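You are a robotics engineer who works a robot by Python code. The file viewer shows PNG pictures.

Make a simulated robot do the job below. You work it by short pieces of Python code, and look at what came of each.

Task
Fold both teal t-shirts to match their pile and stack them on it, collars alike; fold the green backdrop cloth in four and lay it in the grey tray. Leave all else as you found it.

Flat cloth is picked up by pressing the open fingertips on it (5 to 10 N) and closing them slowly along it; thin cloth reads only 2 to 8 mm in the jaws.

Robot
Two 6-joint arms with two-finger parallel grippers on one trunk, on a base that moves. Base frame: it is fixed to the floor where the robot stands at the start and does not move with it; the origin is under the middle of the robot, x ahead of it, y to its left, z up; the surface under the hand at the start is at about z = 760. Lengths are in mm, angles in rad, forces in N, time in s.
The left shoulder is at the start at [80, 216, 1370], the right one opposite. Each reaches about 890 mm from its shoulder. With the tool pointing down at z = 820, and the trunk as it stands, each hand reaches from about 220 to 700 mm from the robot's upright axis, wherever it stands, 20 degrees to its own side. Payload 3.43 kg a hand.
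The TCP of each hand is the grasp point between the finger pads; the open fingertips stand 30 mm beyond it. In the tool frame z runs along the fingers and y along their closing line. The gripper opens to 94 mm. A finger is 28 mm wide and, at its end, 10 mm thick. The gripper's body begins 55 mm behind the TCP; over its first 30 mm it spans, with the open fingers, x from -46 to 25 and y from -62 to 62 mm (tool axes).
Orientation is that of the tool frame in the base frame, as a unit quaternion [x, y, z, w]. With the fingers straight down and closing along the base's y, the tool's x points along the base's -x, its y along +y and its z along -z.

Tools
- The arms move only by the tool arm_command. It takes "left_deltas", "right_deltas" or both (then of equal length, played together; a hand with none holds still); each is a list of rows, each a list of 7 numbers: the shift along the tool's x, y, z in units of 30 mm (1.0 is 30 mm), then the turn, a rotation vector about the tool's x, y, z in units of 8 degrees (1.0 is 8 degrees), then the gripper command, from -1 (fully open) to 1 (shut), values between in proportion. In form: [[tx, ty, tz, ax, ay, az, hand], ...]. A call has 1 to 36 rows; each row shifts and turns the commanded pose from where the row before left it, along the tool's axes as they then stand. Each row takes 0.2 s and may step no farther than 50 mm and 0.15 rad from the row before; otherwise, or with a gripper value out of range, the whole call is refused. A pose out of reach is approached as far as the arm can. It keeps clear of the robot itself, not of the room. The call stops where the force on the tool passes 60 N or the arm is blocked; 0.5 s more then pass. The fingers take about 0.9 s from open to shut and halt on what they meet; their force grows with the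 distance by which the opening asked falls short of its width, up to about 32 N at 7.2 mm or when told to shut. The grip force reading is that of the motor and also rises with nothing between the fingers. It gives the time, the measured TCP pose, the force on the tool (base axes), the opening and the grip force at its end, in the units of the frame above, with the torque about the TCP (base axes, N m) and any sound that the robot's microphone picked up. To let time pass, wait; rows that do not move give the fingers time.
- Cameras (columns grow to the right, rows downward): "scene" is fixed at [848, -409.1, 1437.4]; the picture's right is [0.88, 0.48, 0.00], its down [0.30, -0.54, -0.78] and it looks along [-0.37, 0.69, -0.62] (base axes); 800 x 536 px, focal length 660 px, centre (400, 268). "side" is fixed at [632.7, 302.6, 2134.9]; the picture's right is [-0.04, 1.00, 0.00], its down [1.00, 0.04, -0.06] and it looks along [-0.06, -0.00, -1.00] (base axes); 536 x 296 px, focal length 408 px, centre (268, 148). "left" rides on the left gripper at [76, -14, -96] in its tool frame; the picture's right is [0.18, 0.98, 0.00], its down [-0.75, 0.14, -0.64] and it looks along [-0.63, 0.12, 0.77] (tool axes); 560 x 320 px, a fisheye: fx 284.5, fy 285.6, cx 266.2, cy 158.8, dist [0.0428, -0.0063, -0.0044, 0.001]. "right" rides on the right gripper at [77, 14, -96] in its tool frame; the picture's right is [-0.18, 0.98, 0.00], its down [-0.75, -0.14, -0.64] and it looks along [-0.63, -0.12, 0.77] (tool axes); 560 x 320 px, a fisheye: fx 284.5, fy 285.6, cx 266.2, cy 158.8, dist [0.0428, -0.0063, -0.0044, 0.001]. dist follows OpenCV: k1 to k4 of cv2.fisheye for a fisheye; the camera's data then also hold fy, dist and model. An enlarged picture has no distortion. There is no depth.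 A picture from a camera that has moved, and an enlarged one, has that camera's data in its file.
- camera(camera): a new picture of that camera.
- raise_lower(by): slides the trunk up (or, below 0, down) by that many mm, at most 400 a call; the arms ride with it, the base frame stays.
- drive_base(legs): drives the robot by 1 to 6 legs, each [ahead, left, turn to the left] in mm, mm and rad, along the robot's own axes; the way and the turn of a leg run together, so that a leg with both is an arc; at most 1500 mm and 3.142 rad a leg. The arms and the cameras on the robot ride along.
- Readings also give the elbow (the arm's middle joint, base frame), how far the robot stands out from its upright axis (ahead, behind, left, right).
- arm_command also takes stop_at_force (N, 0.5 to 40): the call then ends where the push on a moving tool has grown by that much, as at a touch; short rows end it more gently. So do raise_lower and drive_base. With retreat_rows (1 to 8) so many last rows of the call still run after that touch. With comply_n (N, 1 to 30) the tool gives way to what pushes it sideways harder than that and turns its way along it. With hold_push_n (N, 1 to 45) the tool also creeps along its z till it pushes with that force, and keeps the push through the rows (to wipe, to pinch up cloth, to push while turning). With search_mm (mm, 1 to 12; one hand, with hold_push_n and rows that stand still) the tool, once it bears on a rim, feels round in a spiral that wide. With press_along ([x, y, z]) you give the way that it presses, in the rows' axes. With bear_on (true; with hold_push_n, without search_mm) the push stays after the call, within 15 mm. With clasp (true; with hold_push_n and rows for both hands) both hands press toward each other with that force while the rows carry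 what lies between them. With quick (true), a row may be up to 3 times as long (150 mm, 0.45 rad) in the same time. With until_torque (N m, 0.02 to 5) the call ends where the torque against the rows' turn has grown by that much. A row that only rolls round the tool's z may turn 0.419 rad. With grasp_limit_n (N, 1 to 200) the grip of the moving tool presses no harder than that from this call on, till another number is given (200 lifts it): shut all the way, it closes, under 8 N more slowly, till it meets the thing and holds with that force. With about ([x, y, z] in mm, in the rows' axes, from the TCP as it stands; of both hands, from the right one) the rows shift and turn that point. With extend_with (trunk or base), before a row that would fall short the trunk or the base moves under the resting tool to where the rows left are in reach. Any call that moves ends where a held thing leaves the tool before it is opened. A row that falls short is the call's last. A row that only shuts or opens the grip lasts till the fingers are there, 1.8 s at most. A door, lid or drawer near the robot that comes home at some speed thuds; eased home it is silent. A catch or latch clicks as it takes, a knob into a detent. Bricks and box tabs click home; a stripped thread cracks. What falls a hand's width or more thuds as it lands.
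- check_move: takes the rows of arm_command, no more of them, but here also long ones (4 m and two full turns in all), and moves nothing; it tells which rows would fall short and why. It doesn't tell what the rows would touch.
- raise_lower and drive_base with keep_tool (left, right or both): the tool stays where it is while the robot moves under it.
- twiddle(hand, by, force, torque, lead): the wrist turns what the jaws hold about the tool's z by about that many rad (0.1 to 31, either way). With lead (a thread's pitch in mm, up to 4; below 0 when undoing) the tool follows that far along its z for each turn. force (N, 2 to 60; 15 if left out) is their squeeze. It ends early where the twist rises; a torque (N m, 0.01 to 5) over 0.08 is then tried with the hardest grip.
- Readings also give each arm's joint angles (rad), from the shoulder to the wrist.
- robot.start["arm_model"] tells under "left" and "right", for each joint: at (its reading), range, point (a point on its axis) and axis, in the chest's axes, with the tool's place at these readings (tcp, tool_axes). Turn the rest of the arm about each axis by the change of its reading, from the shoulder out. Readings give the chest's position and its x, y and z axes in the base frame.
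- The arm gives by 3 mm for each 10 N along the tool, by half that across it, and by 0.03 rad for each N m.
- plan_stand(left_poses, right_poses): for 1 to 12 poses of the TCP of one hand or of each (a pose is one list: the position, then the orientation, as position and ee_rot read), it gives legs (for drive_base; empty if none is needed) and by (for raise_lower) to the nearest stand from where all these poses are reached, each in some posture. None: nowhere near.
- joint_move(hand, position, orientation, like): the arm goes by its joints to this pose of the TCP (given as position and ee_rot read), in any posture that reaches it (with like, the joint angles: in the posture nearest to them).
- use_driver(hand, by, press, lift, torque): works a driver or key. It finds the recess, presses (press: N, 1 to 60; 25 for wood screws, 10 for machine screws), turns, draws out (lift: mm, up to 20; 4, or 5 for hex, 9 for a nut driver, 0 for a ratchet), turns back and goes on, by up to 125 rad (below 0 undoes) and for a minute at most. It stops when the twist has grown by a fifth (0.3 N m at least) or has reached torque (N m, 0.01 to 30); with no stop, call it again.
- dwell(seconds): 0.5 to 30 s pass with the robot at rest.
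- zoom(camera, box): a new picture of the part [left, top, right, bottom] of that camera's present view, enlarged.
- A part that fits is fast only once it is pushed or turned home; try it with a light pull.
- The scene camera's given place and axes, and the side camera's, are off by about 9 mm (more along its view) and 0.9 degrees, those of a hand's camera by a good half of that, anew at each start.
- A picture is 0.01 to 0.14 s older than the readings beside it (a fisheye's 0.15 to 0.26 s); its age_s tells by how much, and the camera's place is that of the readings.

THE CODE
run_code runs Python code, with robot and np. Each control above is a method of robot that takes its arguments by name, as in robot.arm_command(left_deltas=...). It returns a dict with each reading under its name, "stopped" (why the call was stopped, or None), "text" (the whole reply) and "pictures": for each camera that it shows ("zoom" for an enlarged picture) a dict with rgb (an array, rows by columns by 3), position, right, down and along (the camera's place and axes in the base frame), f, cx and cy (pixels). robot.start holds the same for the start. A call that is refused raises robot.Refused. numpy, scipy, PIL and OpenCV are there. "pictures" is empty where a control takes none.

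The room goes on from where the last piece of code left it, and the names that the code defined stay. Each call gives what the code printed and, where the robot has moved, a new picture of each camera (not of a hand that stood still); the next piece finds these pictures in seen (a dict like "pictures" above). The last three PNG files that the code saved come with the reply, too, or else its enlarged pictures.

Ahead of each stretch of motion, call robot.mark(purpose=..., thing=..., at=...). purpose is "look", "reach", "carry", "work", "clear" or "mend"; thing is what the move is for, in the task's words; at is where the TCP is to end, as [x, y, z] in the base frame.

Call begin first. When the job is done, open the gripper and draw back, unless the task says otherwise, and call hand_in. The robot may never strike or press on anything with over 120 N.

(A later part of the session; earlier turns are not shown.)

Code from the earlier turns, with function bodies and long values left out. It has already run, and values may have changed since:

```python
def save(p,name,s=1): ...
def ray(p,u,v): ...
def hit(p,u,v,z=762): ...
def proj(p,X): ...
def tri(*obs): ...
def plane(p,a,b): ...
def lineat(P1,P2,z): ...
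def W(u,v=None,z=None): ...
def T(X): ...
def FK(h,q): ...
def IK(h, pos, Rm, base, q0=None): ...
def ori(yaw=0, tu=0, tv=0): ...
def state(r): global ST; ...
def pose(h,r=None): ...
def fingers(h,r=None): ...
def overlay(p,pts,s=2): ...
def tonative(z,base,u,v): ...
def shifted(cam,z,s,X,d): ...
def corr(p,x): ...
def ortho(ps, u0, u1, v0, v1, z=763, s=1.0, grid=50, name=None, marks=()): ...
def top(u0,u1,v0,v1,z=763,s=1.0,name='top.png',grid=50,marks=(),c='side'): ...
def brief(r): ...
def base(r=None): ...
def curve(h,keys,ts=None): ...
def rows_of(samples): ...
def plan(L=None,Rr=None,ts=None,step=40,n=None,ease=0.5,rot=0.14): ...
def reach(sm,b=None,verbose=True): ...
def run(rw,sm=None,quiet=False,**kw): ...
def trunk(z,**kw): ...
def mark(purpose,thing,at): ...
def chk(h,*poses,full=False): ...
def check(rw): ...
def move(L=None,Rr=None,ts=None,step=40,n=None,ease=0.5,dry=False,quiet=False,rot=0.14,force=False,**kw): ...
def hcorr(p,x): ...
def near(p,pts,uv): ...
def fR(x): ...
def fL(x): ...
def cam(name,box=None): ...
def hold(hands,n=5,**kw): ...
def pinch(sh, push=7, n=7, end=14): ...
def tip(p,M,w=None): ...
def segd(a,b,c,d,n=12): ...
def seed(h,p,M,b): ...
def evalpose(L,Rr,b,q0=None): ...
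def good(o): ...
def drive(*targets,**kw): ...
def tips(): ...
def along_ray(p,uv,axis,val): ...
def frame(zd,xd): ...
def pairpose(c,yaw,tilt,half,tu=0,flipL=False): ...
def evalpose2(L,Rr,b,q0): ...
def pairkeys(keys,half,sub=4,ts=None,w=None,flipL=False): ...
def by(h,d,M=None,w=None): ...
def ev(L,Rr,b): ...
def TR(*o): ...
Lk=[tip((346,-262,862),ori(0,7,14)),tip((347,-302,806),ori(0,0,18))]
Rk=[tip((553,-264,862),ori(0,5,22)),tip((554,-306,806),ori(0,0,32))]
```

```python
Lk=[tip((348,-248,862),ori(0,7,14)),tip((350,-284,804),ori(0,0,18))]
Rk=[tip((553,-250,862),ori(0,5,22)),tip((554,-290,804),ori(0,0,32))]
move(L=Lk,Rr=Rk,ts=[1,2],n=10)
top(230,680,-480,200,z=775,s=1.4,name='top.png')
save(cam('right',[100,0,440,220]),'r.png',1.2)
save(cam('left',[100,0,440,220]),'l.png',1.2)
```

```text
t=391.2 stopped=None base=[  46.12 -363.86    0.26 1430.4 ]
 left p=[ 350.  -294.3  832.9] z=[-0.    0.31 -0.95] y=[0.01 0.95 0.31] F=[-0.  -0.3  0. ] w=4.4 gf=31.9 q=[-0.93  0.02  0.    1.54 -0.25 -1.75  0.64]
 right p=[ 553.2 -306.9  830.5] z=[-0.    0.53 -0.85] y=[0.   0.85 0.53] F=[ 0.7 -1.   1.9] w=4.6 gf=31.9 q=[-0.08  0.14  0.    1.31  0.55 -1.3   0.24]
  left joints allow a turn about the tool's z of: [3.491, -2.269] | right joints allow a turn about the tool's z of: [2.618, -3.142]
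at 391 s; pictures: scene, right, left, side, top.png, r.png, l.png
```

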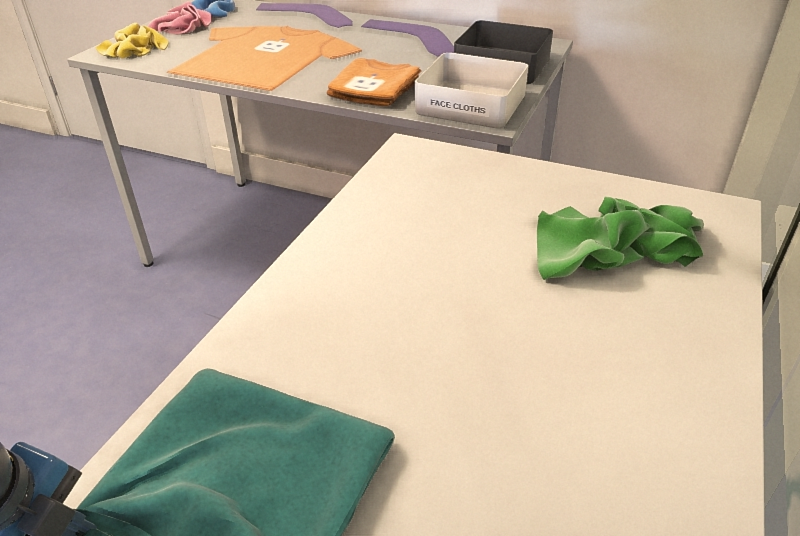

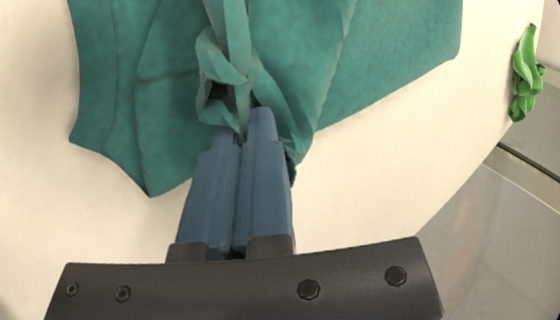

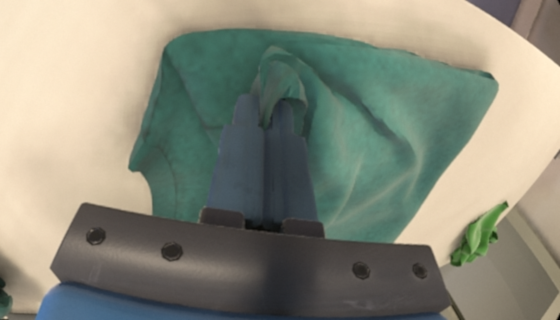

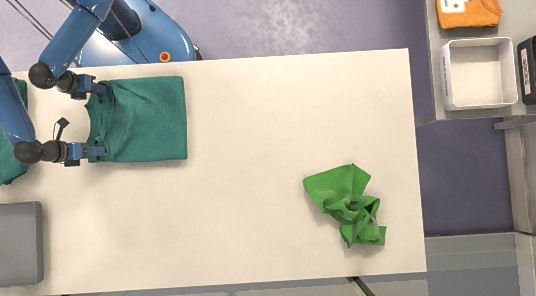

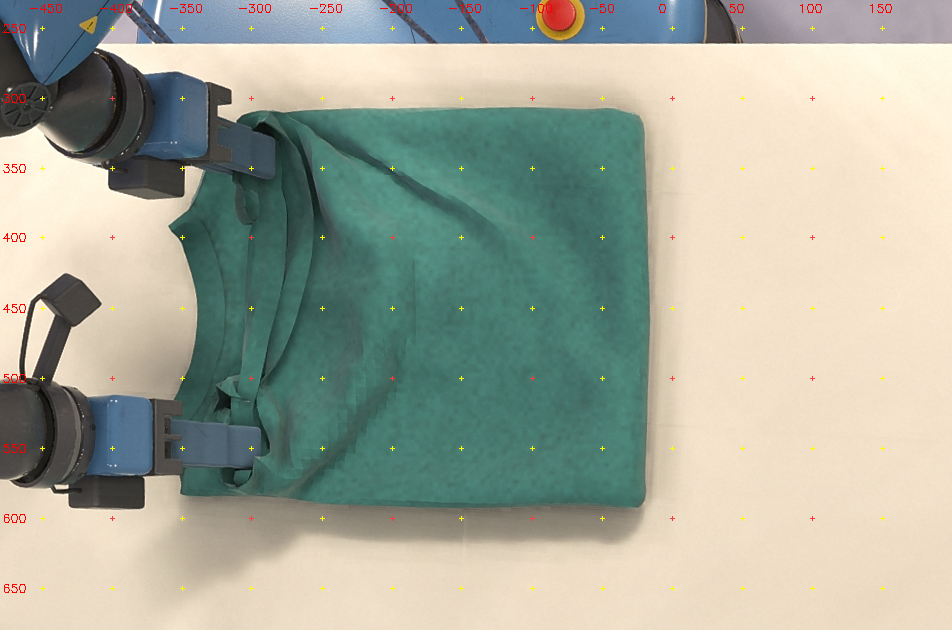

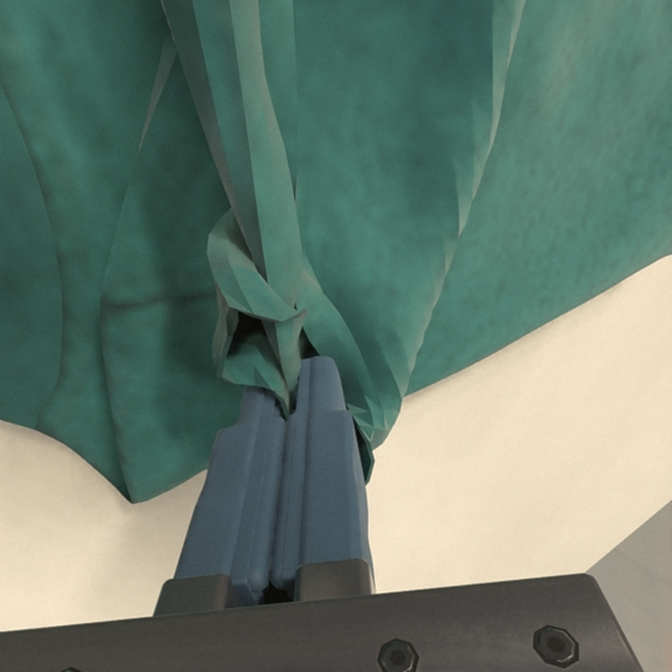

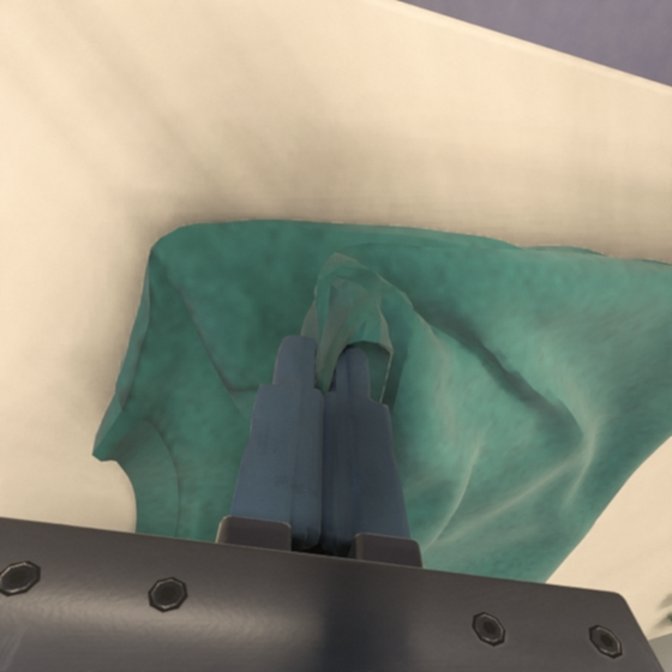

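```python
mark('clear','teal t-shirt',(350,-330,880))
r=move(L=[tip((350,-286,794),ori(0,0,18),26),tip((350,-305,792),ori(0,0,14),26),tip((350,-335,798),ori(0,0,6),28),((350,-335,880),ori(0,0,0),42)],
       Rr=[tip((554,-292,794),ori(0,0,32),28),tip((554,-312,792),ori(0,0,30),28),tip((554,-342,798),ori(0,0,24),30),((551,-342,880),ori(0,0,12),42)],ts=[3,5.5,8,12],n=12,ease=0.1)
mark('reach','folded teal t-shirt, its folded end',(548,-32,795))
drive((46,-158,np.radians(15)))
Mp=ori(0,0,-7)
r=move(L=[tip((352,-36,825),Mp,44),tip((352,-33,803),Mp,44)],Rr=[tip((548,-35,825),Mp,44),tip((548,-32,803),Mp,44)],ts=[2,3],n=7)
top(230,680,-480,200,z=775,s=1.4,name='top.png')
pr=cam('right',[100,0,440,220]); save(pr,'r.png',1.2)
pl=cam('left',[100,0,440,220]); save(pl,'l.png',1.2)
```

```text
t=394.2 stopped=None base=[  46.12 -363.86    0.26 1430.3 ]
 left p=[ 349.4 -334.   880. ] z=[-0. -0. -1.] y=[-0.  1. -0.] F=[-0.1 -1.2 -1.5] w=42.0 gf=0.0 q=[-0.88 -0.02  0.    1.77  0.   -1.74  0.62]
 right p=[ 550.5 -342.9  879.8] z=[ 0.01  0.21 -0.98] y=[0.   0.98 0.21] F=[ 2.2 -1.2  1.1] w=42.4 gf=0.1 q=[-0.15  0.14  0.    1.56  0.19 -1.61  0.44]
  left joints allow a turn about the tool's z of: [3.491, -2.269] | right joints allow a turn about the tool's z of: [2.443, -3.316]
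t=396.4 stopped=None base=[  39.28 -155.39    0.27 1430.3 ]
 left p=[ 347.9 -125.5  879.7] z=[-0. -0. -1.] y=[-0.01  1.   -0.  ] F=[-0.1 -1.2 -1.2] w=42.0 gf=0.1 q=[-0.88 -0.02  0.    1.77  0.   -1.74  0.62]
 right p=[ 549.4 -132.5  879.5] z=[ 0.01  0.21 -0.98] y=[-0.01  0.98  0.21] F=[ 2.1 -1.4  1.8] w=42.4 gf=0.0 q=[-0.15  0.14  0.    1.56  0.19 -1.6   0.44]
t=398.2 stopped=None base=[  39.24 -155.89    0.27 1430.4 ]
 left p=[351.7 -30.7 833. ] z=[ 0.   -0.12 -0.99] y=[-0.    0.99 -0.12] F=[-0.1 -1.1  0.2] w=45.0 gf=0.1 q=[-0.53 -0.16  0.    1.75  0.12 -1.56  0.26]
 right p=[548.2 -30.  833.2] z=[ 0.   -0.12 -0.99] y=[-0.    0.99 -0.12] F=[ 1.9 -0.5  0.8] w=42.4 gf=0.1 q=[-0.47  0.46  0.    0.95 -0.09 -1.5   0.75]
  left joints allow a turn about the tool's z of: [3.142, -2.618] | right joints allow a turn about the tool's z of: [2.269, -3.665]
at 398 s; pictures: scene, right, left, side, top.png, r.png, l.png
```

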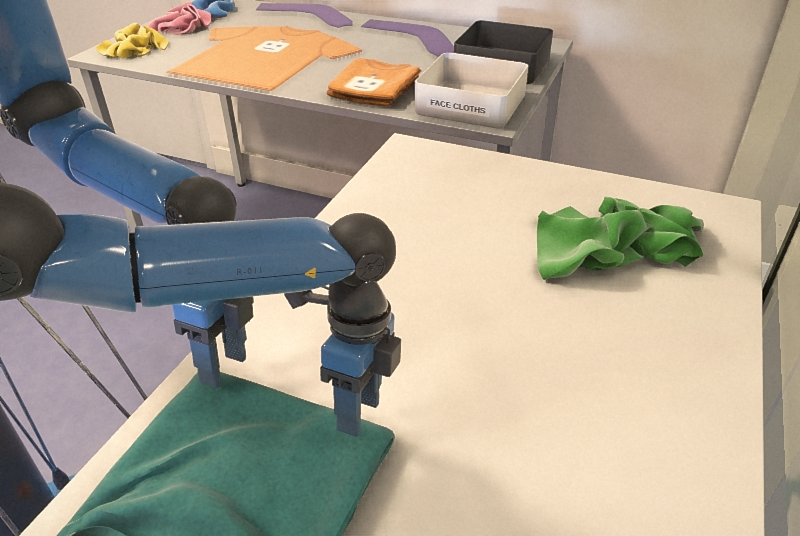

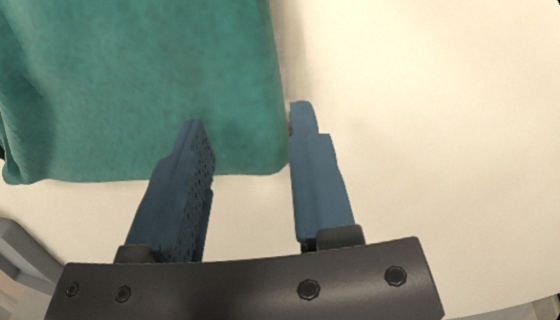

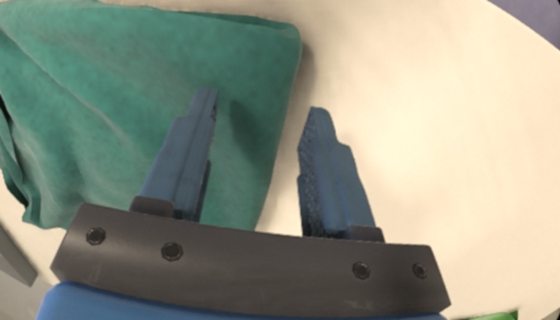

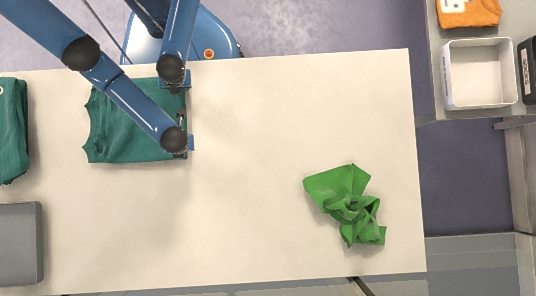

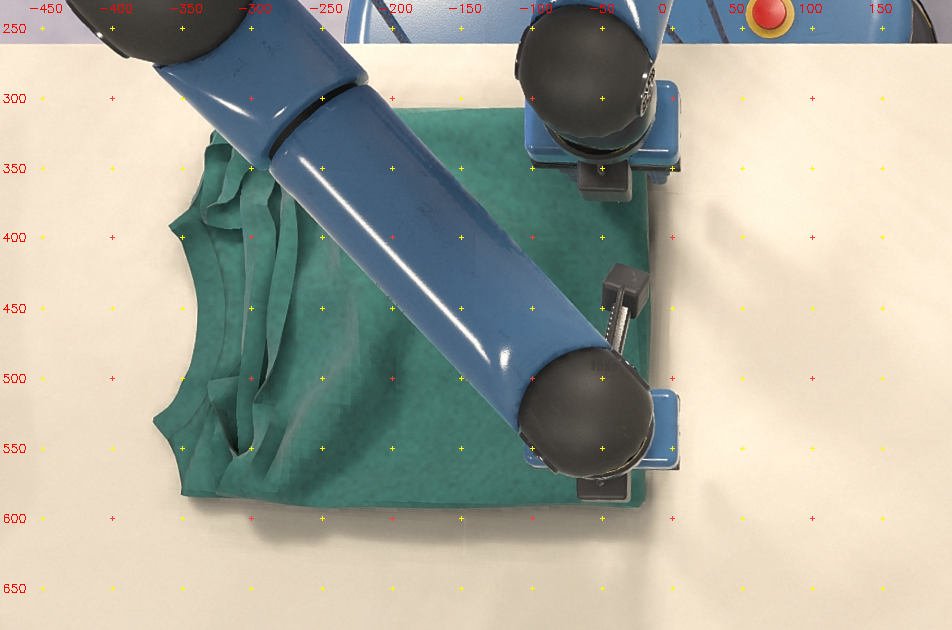

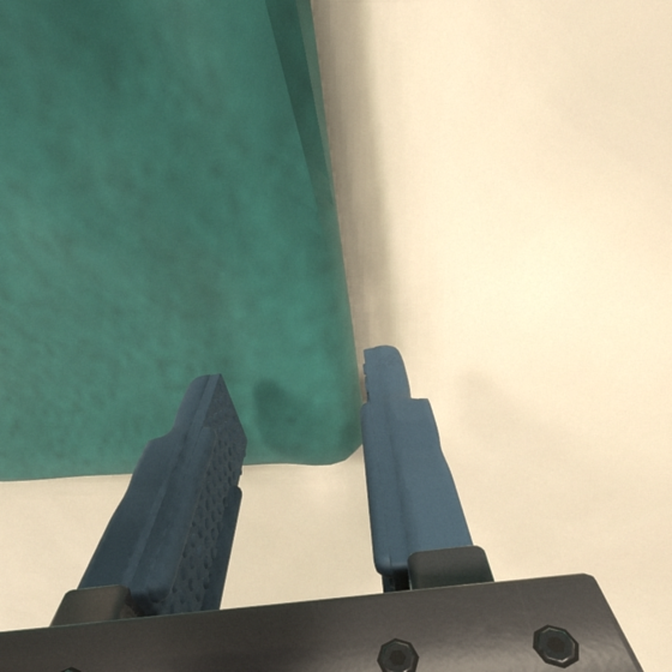

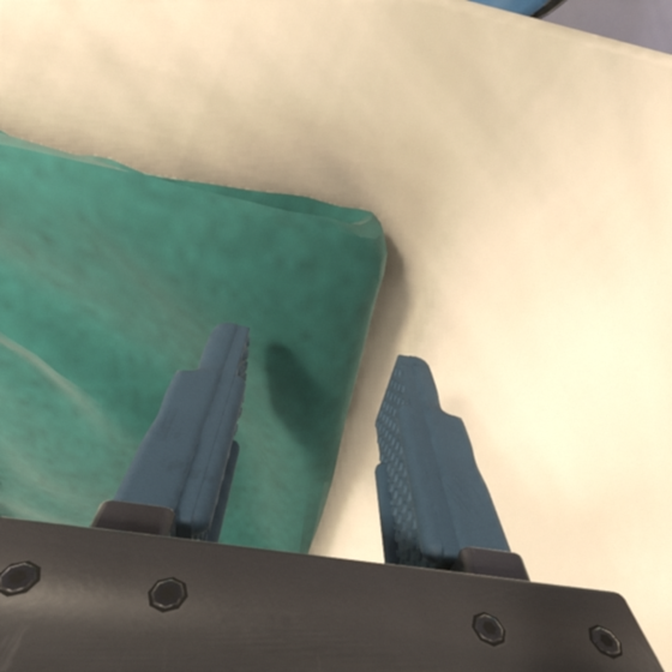

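```python
r=move(L=[tip((352,-32,775),Mp),tip((352,-32,764.8),Mp)],Rr=[tip((548,-31,775),Mp),tip((548,-31,764.8),Mp)],ts=[3,6],n=6,ease=0)
mark('carry','folded teal t-shirt onto the pile',(328,-694,865))
r=pinch({'left':(0,-0.99,0.09),'right':(0,-0.99,0.09)},push=None,n=5,end=20)
save(cam('right',[100,0,440,220]),'r.png',1.2)
save(cam('left',[100,0,440,220]),'l.png',1.2)
```

```text
t=399.7 stopped=None base=[  39.25 -155.79    0.27 1430.5 ]
 left p=[351.4 -28.4 796.1] z=[ 0.   -0.12 -0.99] y=[-0.    0.99 -0.12] F=[-0.3  0.   3.2] w=44.8 gf=0.0 q=[-0.52 -0.14  0.    1.62  0.12 -1.44  0.24]
 right p=[548.7 -27.1 796.3] z=[-0.   -0.12 -0.99] y=[ 0.01  0.99 -0.12] F=[2.1 0.4 7.8] w=42.6 gf=0.6 q=[-0.47  0.54  0.    0.7  -0.09 -1.32  0.78]
  left joints allow a turn about the tool's z of: [3.142, -2.618] | right joints allow a turn about the tool's z of: [2.094, -3.665]
t=401.3 stopped=None base=[  39.25 -155.79    0.27 1430.4 ]
 left p=[352.2 -47.3 799.5] z=[-0.   -0.12 -0.99] y=[ 0.    0.99 -0.12] F=[-0.8  2.   8.9] w=7.8 gf=30.5 q=[-0.58 -0.12  0.    1.61  0.12 -1.45  0.3 ]
 right p=[548.1 -44.2 798.9] z=[ 0.   -0.12 -0.99] y=[-0.    0.99 -0.12] F=[-1.5  0.4  6.2] w=8.2 gf=23.6 q=[-0.45  0.47  0.    0.82 -0.09 -1.37  0.74]
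  left joints allow a turn about the tool's z of: [3.316, -2.618] | right joints allow a turn about the tool's z of: [2.269, -3.665]
at 401 s; pictures: scene, right, left, side, r.png, l.png
```

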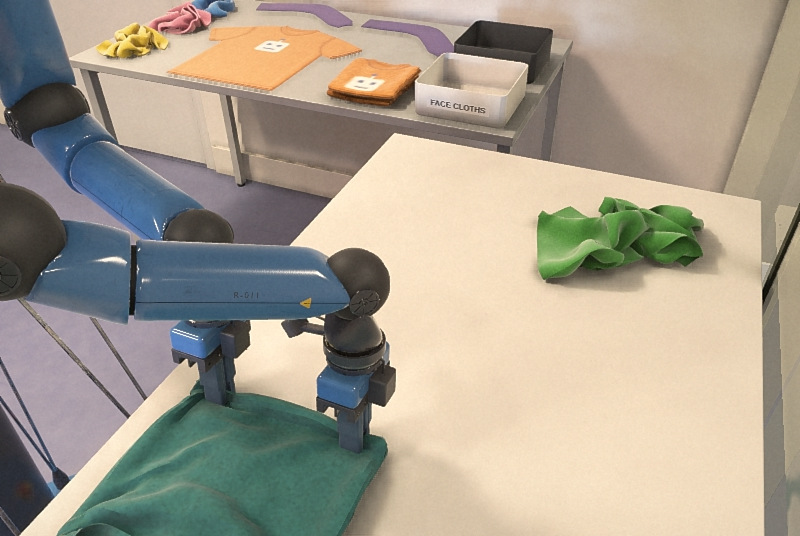

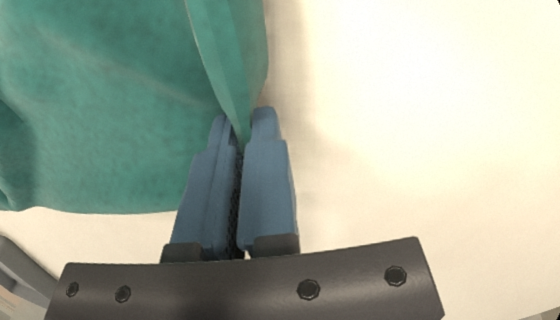

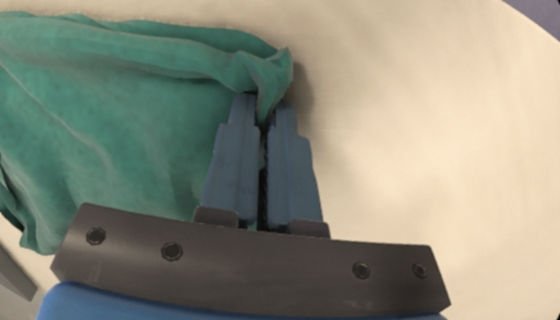

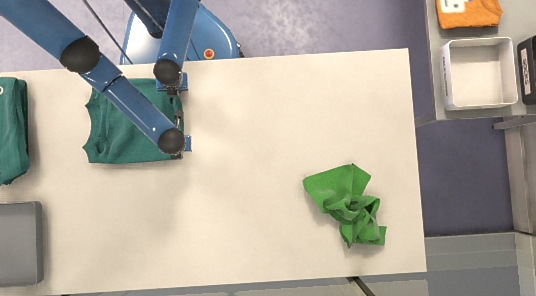

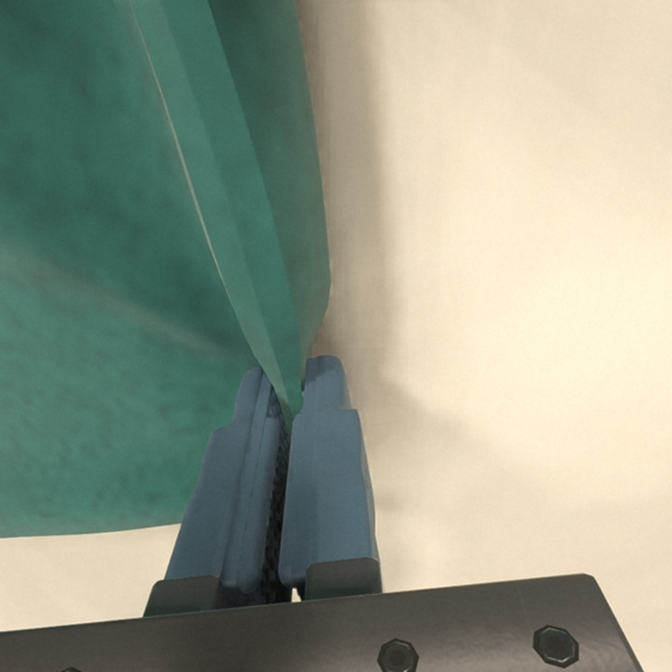

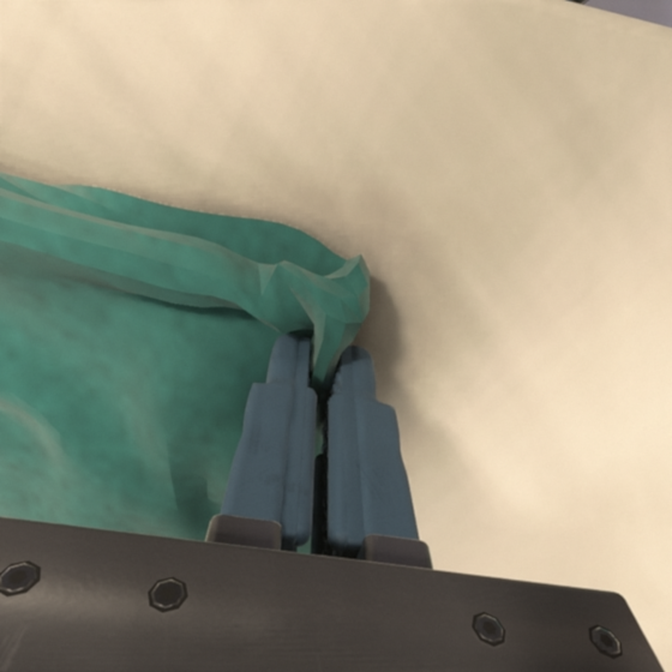

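```python
SM=np.diag([1.,-1,1])
def pairkeysM(keys,half,**kw):
    # mirror image of pairkeys: keys give the true u, v, z; yaw 0 = right hand at +u, yaw 90 = left hand at +v
    K=pairkeys([(k[0],-k[1],*k[2:]) for k in keys],half,**kw)
    mm=lambda Ls:[(SM@p,SM@M@SM,w) for p,M,w in Ls]
    return dict(L=mm(K['Rr']),Rr=mm(K['L']),ts=K['ts'])
a,b=tips(); c=(a+b)/2; HALF=np.linalg.norm(a-b)/2; print(c,HALF)
K=pairkeysM([(*c,0,-7,0),(457,-80,860,3,0,5),(494,-112,1000,25,17,15),(530,-81,1120,55,38,8),(545,-23,1150,75,46,0)],HALF,ts=[0,1,2.3,3.6,4.6])
print(K['L'][0][0],K['Rr'][0][0],K['L'][-1][0],K['Rr'][-1][0],K['L'][-1][1].round(2))
r=move(**K,step=32)
save(cam('scene',[100,100,600,536]),'a.png')
```

```text
[450.16 -49.36 769.42] 98.0168411723154
[352.18 -54.15 820.51] [548.22 -54.96 820.51] [ 498.79   66.09 1170.84] [ 549.52 -123.26 1170.84] [[-0.26  0.67  0.69]
 [ 0.97  0.18  0.19]
 [ 0.    0.72 -0.69]]
t=406.7 stopped=None base=[  39.25 -155.79    0.27 1430.3 ]
 left p=[ 499.4   65.7 1166.9] z=[ 0.7   0.19 -0.69] y=[0.67 0.18 0.72] F=[-0.8 -1.5 -0.9] w=6.5 gf=26.3 q=[-0.42  0.12  0.    2.39 -0.3  -1.74 -1.33]
 right p=[ 549.9 -124.2 1167.6] z=[ 0.69  0.18 -0.7 ] y=[0.67 0.18 0.72] F=[ 5.1 -1.2 -0.5] w=7.2 gf=21.6 q=[-0.4   0.11  0.    2.4  -0.3  -1.75  1.81]
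  left joints allow a turn about the tool's z of: [1.571, -4.189] | right joints allow a turn about the tool's z of: [1.047, -4.712]
at 407 s; pictures: scene, right, left, side, a.png
```

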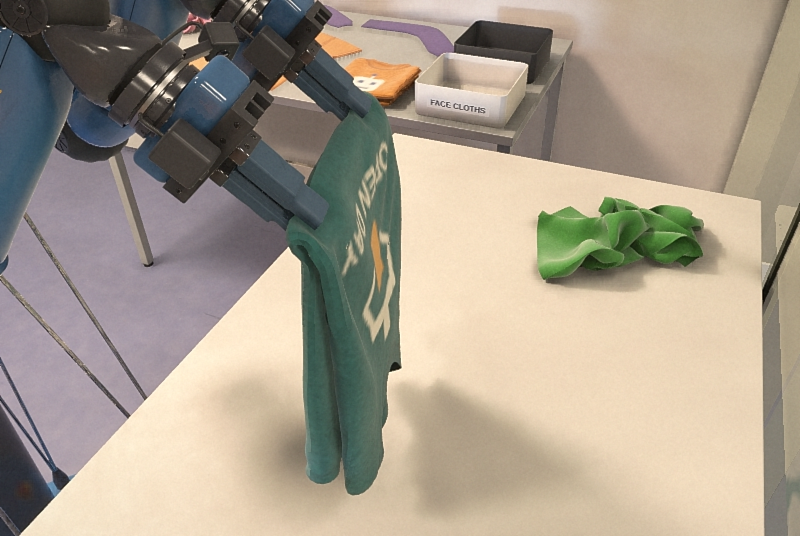

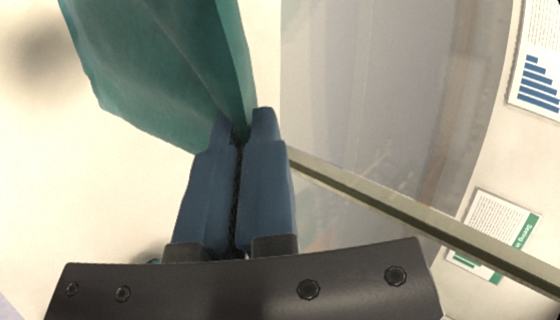

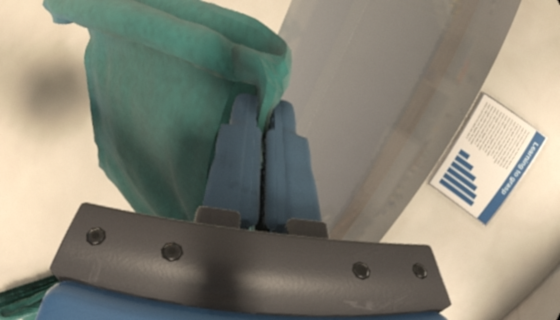

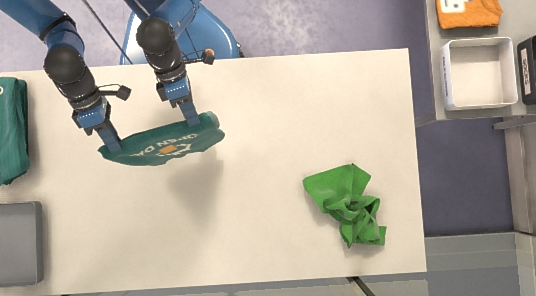

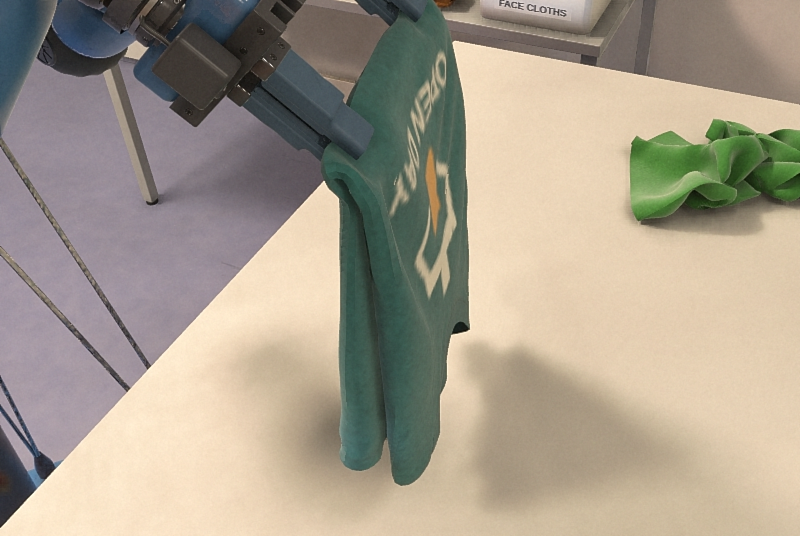

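```python
trunk(1497)
drive((-130,-692,0))
print(tips())
save(cam('left'),'a.png',2); save(cam('right'),'b.png',2)
```

```text
t=410.8 stopped=None base=[  39.14 -155.88    0.27 1496.6 ]
 left p=[ 499.1   65.  1233.7] z=[ 0.7   0.19 -0.69] y=[0.67 0.18 0.72] F=[-1.4 -0.3 -0.7] w=6.5 gf=25.8 q=[-0.42  0.12  0.    2.39 -0.3  -1.74 -1.33]
 right p=[ 549.2 -124.7 1234. ] z=[ 0.69  0.18 -0.7 ] y=[0.67 0.18 0.72] F=[ 3.1 -2.  -2.1] w=7.2 gf=21.9 q=[-0.4   0.11  0.    2.4  -0.3  -1.75  1.81]
t=415.5 stopped=None base=[-129.88 -686.38    0.02 1496.6 ]
 left p=[ 373.5 -585.5 1233.6] z=[ 0.72 -0.   -0.69] y=[0.69 0.   0.72] F=[-1.9 -0.6  0.4] w=6.5 gf=26.2 q=[-0.42  0.12  0.    2.39 -0.3  -1.74 -1.33]
 right p=[ 373.4 -782.5 1234.3] z=[ 0.72 -0.   -0.7 ] y=[0.7  0.   0.72] F=[ 4.4 -2.3 -0.9] w=7.2 gf=20.8 q=[-0.4   0.11  0.    2.4  -0.3  -1.75  1.81]
[array([ 395.12, -585.45, 1212.79]), array([ 394.94, -782.59, 1213.39])]
at 417 s; pictures: scene, right, left, side, a.png, b.png
```

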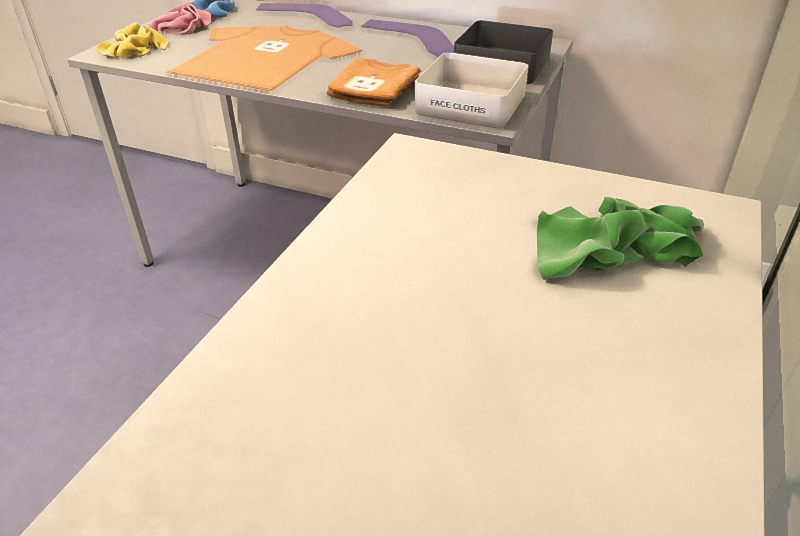

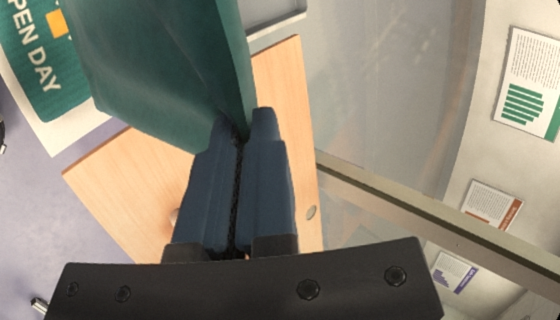

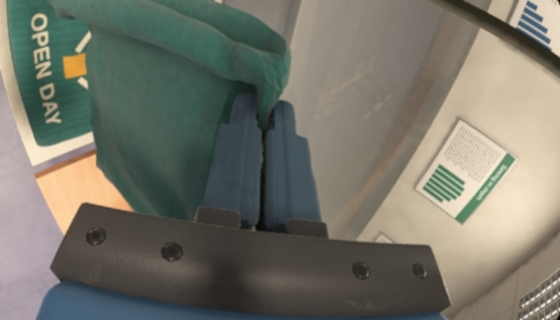

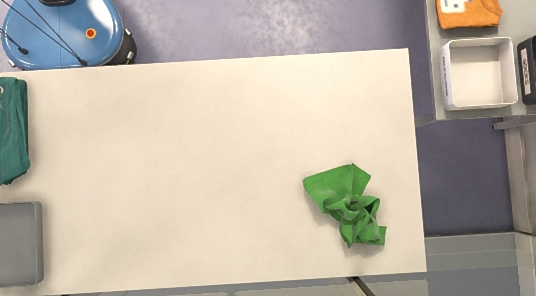

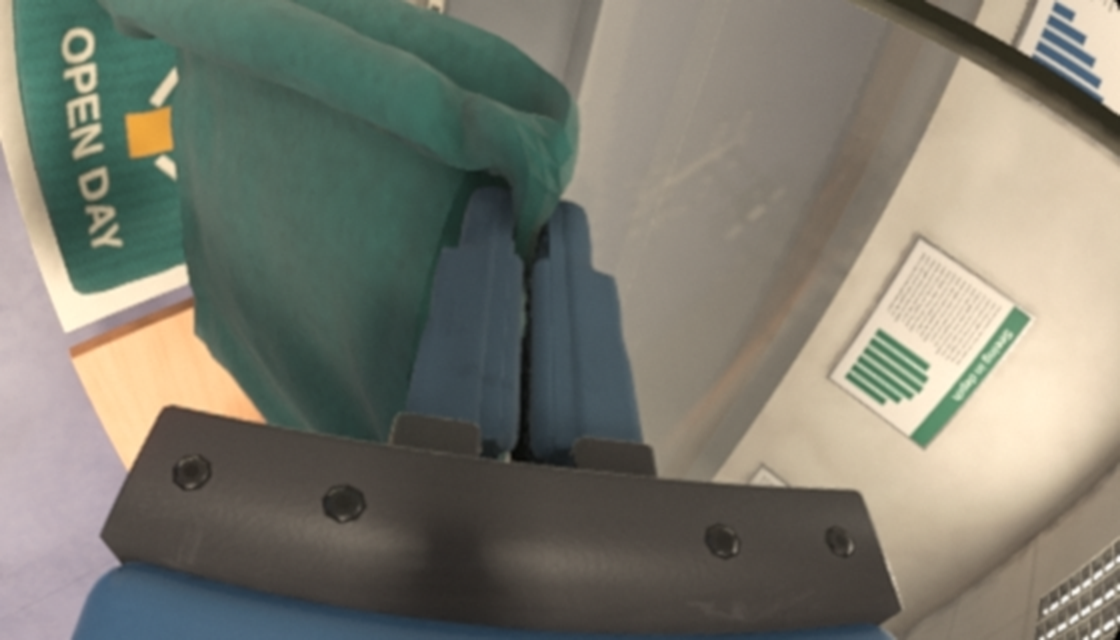

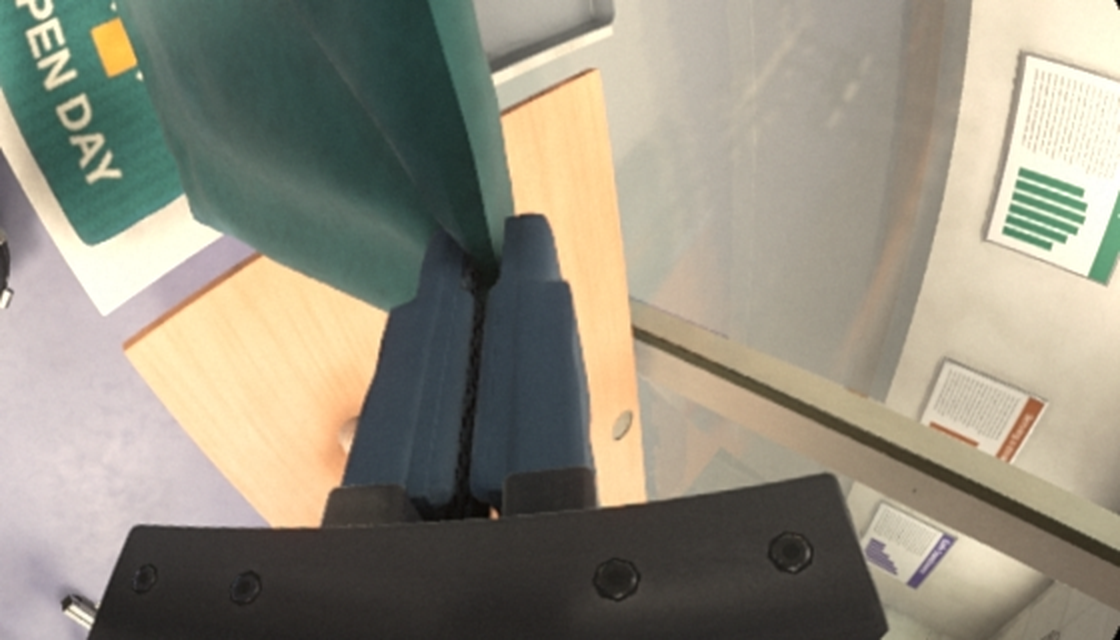

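```python
pl=cam('left'); pr=cam('right')
print(TR((pl,127/2,114/2),(pr,91/2,30/2)),TR((pl,130/2,158/2),(pr,109/2,77/2)),TR((pl,122/2,245/2),(pr,122/2,177/2)),TR((pl,80/2,293/2),(pr,90/2,245/2)))
a,b=tips(); c=(a+b)/2; VC=-694; DZ=27
K=pairkeysM([(*c,90,46,0),(590,VC,1180+DZ,90,44,0),(655,VC,1150+DZ,90,42,0),(642,VC,1112+DZ,90,42,0),(605,VC,1088+DZ,90,42,0)],HALF,ts=[0,2,3.2,4.2,5.2])
move(**K,n=20,ease=0.3,dry=True)
```

```text
(array([ 367.1, -677.9,  814.5]), [0.6, 0.6]) (array([ 365.3, -718. ,  809.4]), [0.6, 0.6]) (array([ 340.6, -793.6,  813.2]), [0.4, 0.4]) (array([ 290.2, -828.6,  806.9]), [0.5, 0.5])
check: 20 every row is in reach
 reach left n 20 err 0 elbow zmin 1142 q [-0.26  0.51  0.    1.46 -0.17 -1.26 -1.33]
 reach right n 20 err 0 elbow zmin 1142 q [-0.2   0.48  0.    1.51 -0.15 -1.27  1.78]
at 418 s; pictures: scene, side
```

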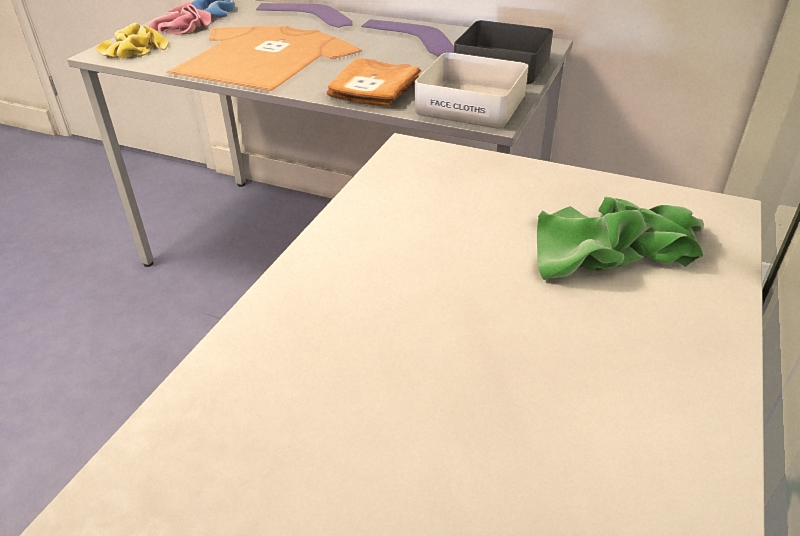

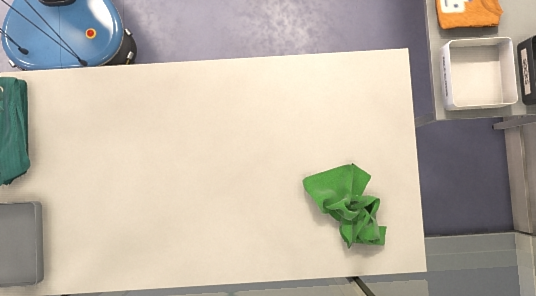

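```python
DZ=20
K=pairkeysM([(*c,90,46,0),(590,VC,1184+DZ,90,44,0),(655,VC,1152+DZ,90,42,0),(642,VC,1112+DZ,90,42,0),(605,VC,1088+DZ,90,42,0)],HALF,ts=[0,2,3.2,4.2,5.2])
r=move(**K,n=20,ease=0.3)
save(cam('right',[0,0,280,200]),'a.png',1.5); save(cam('left',[0,0,280,200]),'b.png',1.5); save(cam('side',[0,70,110,210]),'c.png',2)
```

```text
t=422.3 stopped=None base=[-130.02 -686.77    0.02 1496.6 ]
 left p=[ 584.3 -597.9 1130.1] z=[ 0.67  0.   -0.74] y=[ 0.74 -0.    0.67] F=[-1.6 -0.2 -0.3] w=6.5 gf=25.9 q=[-0.26  0.49  0.    1.48 -0.18 -1.25 -1.32]
 right p=[ 584.  -794.2 1130.2] z=[ 0.67  0.   -0.74] y=[ 0.74 -0.    0.67] F=[ 4.3 -2.3 -1.1] w=7.2 gf=20.5 q=[-0.2   0.46  0.    1.52 -0.15 -1.26  1.78]
  left joints allow a turn about the tool's z of: [1.571, -4.189] | right joints allow a turn about the tool's z of: [1.222, -4.712]
at 423 s; pictures: scene, right, left, side, a.png, b.png, c.png
```

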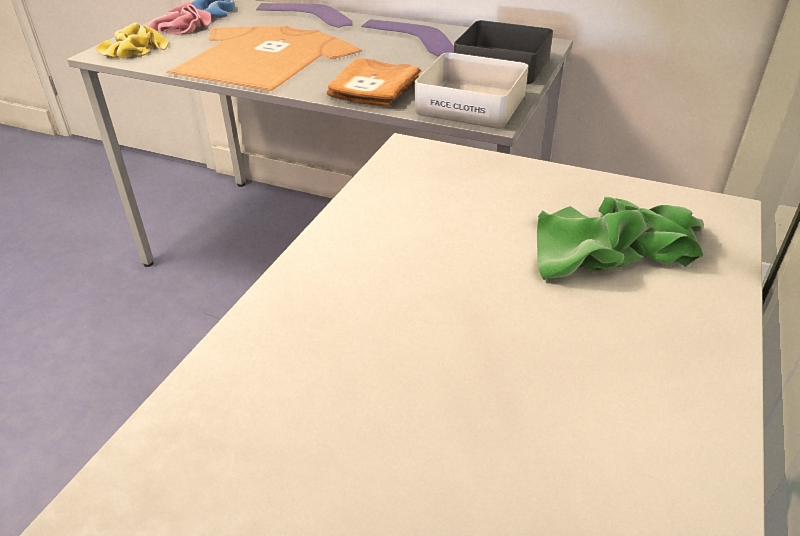

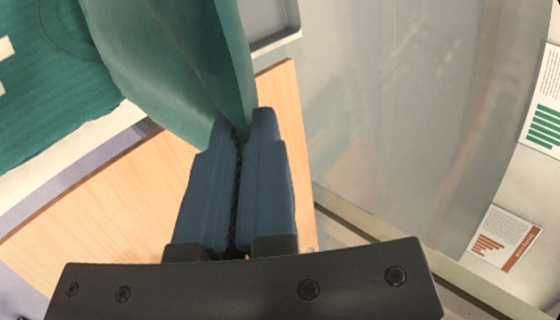

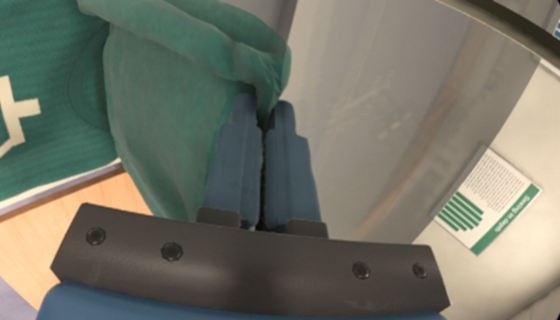

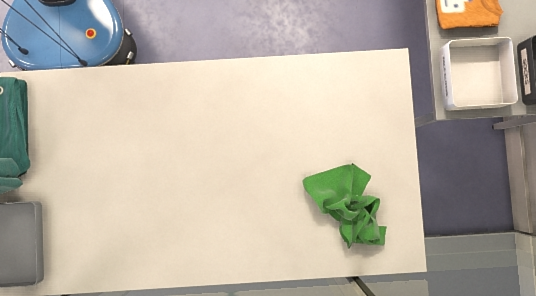

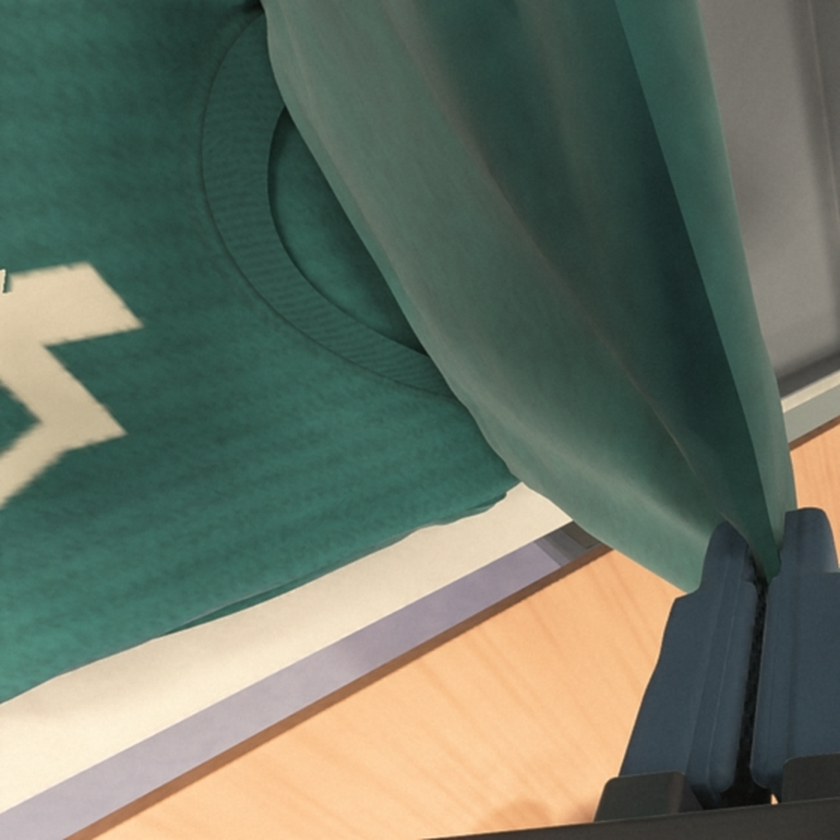

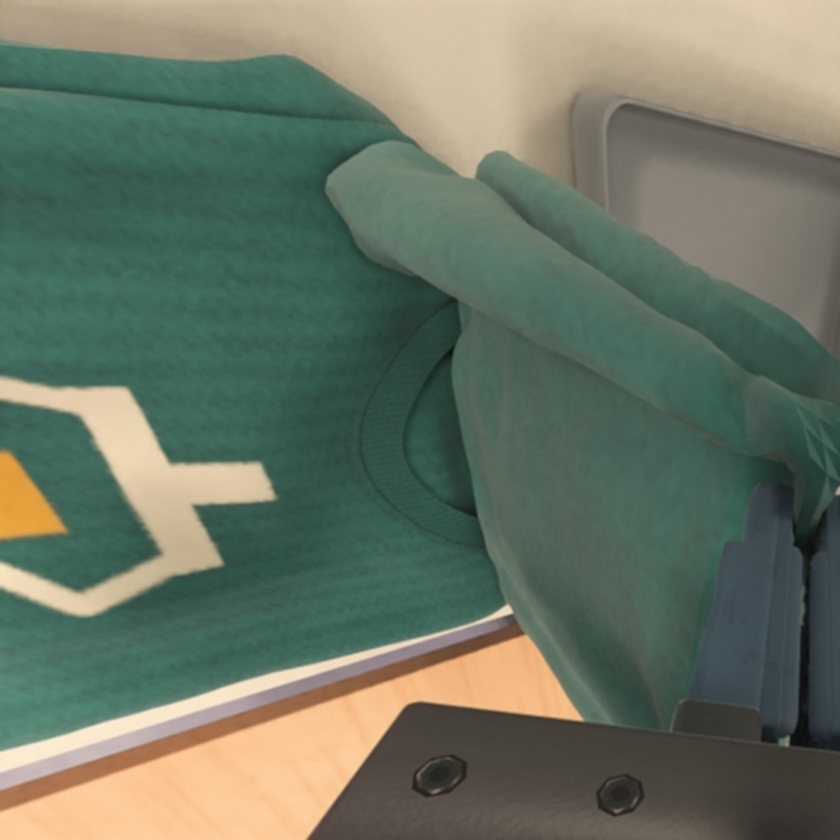

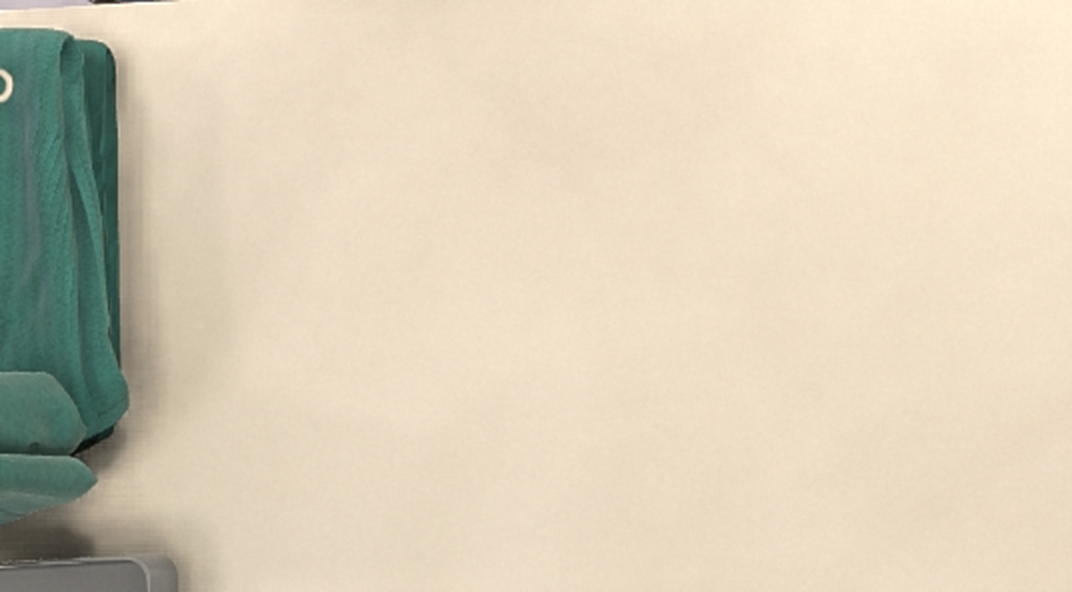

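```python
pl=cam('left',[0,0,280,200]); ps=cam('side',[0,70,110,210])
print(TR((pl,385/1.5,143/1.5),(ps,84/2,430/2)),TR((pl,328/1.5,180/1.5),(ps,45/2,373/2)),TR((pl,495/1.5,153/1.5),(ps,97/2,482/2)),TR((pl,290/1.5,56/1.5),(ps,129/2,405/2)))
pl2=cam('left',[50,0,170,80]); save(pl2,'a.png',1.5)
ps2=cam('side',[0,145,45,200]); save(ps2,'b.png',2)
```

```text
(array([ 597. , -555.8,  809.1]), [4.2, 4.2]) (array([ 559.6, -565.4,  845.4]), [2.1, 2.1]) (array([ 641.6, -550.5,  807.8]), [0.9, 0.9]) (array([ 576.1, -532.6,  787.9]), [6.8, 6.8])
at 423 s; pictures: a.png, b.png
```

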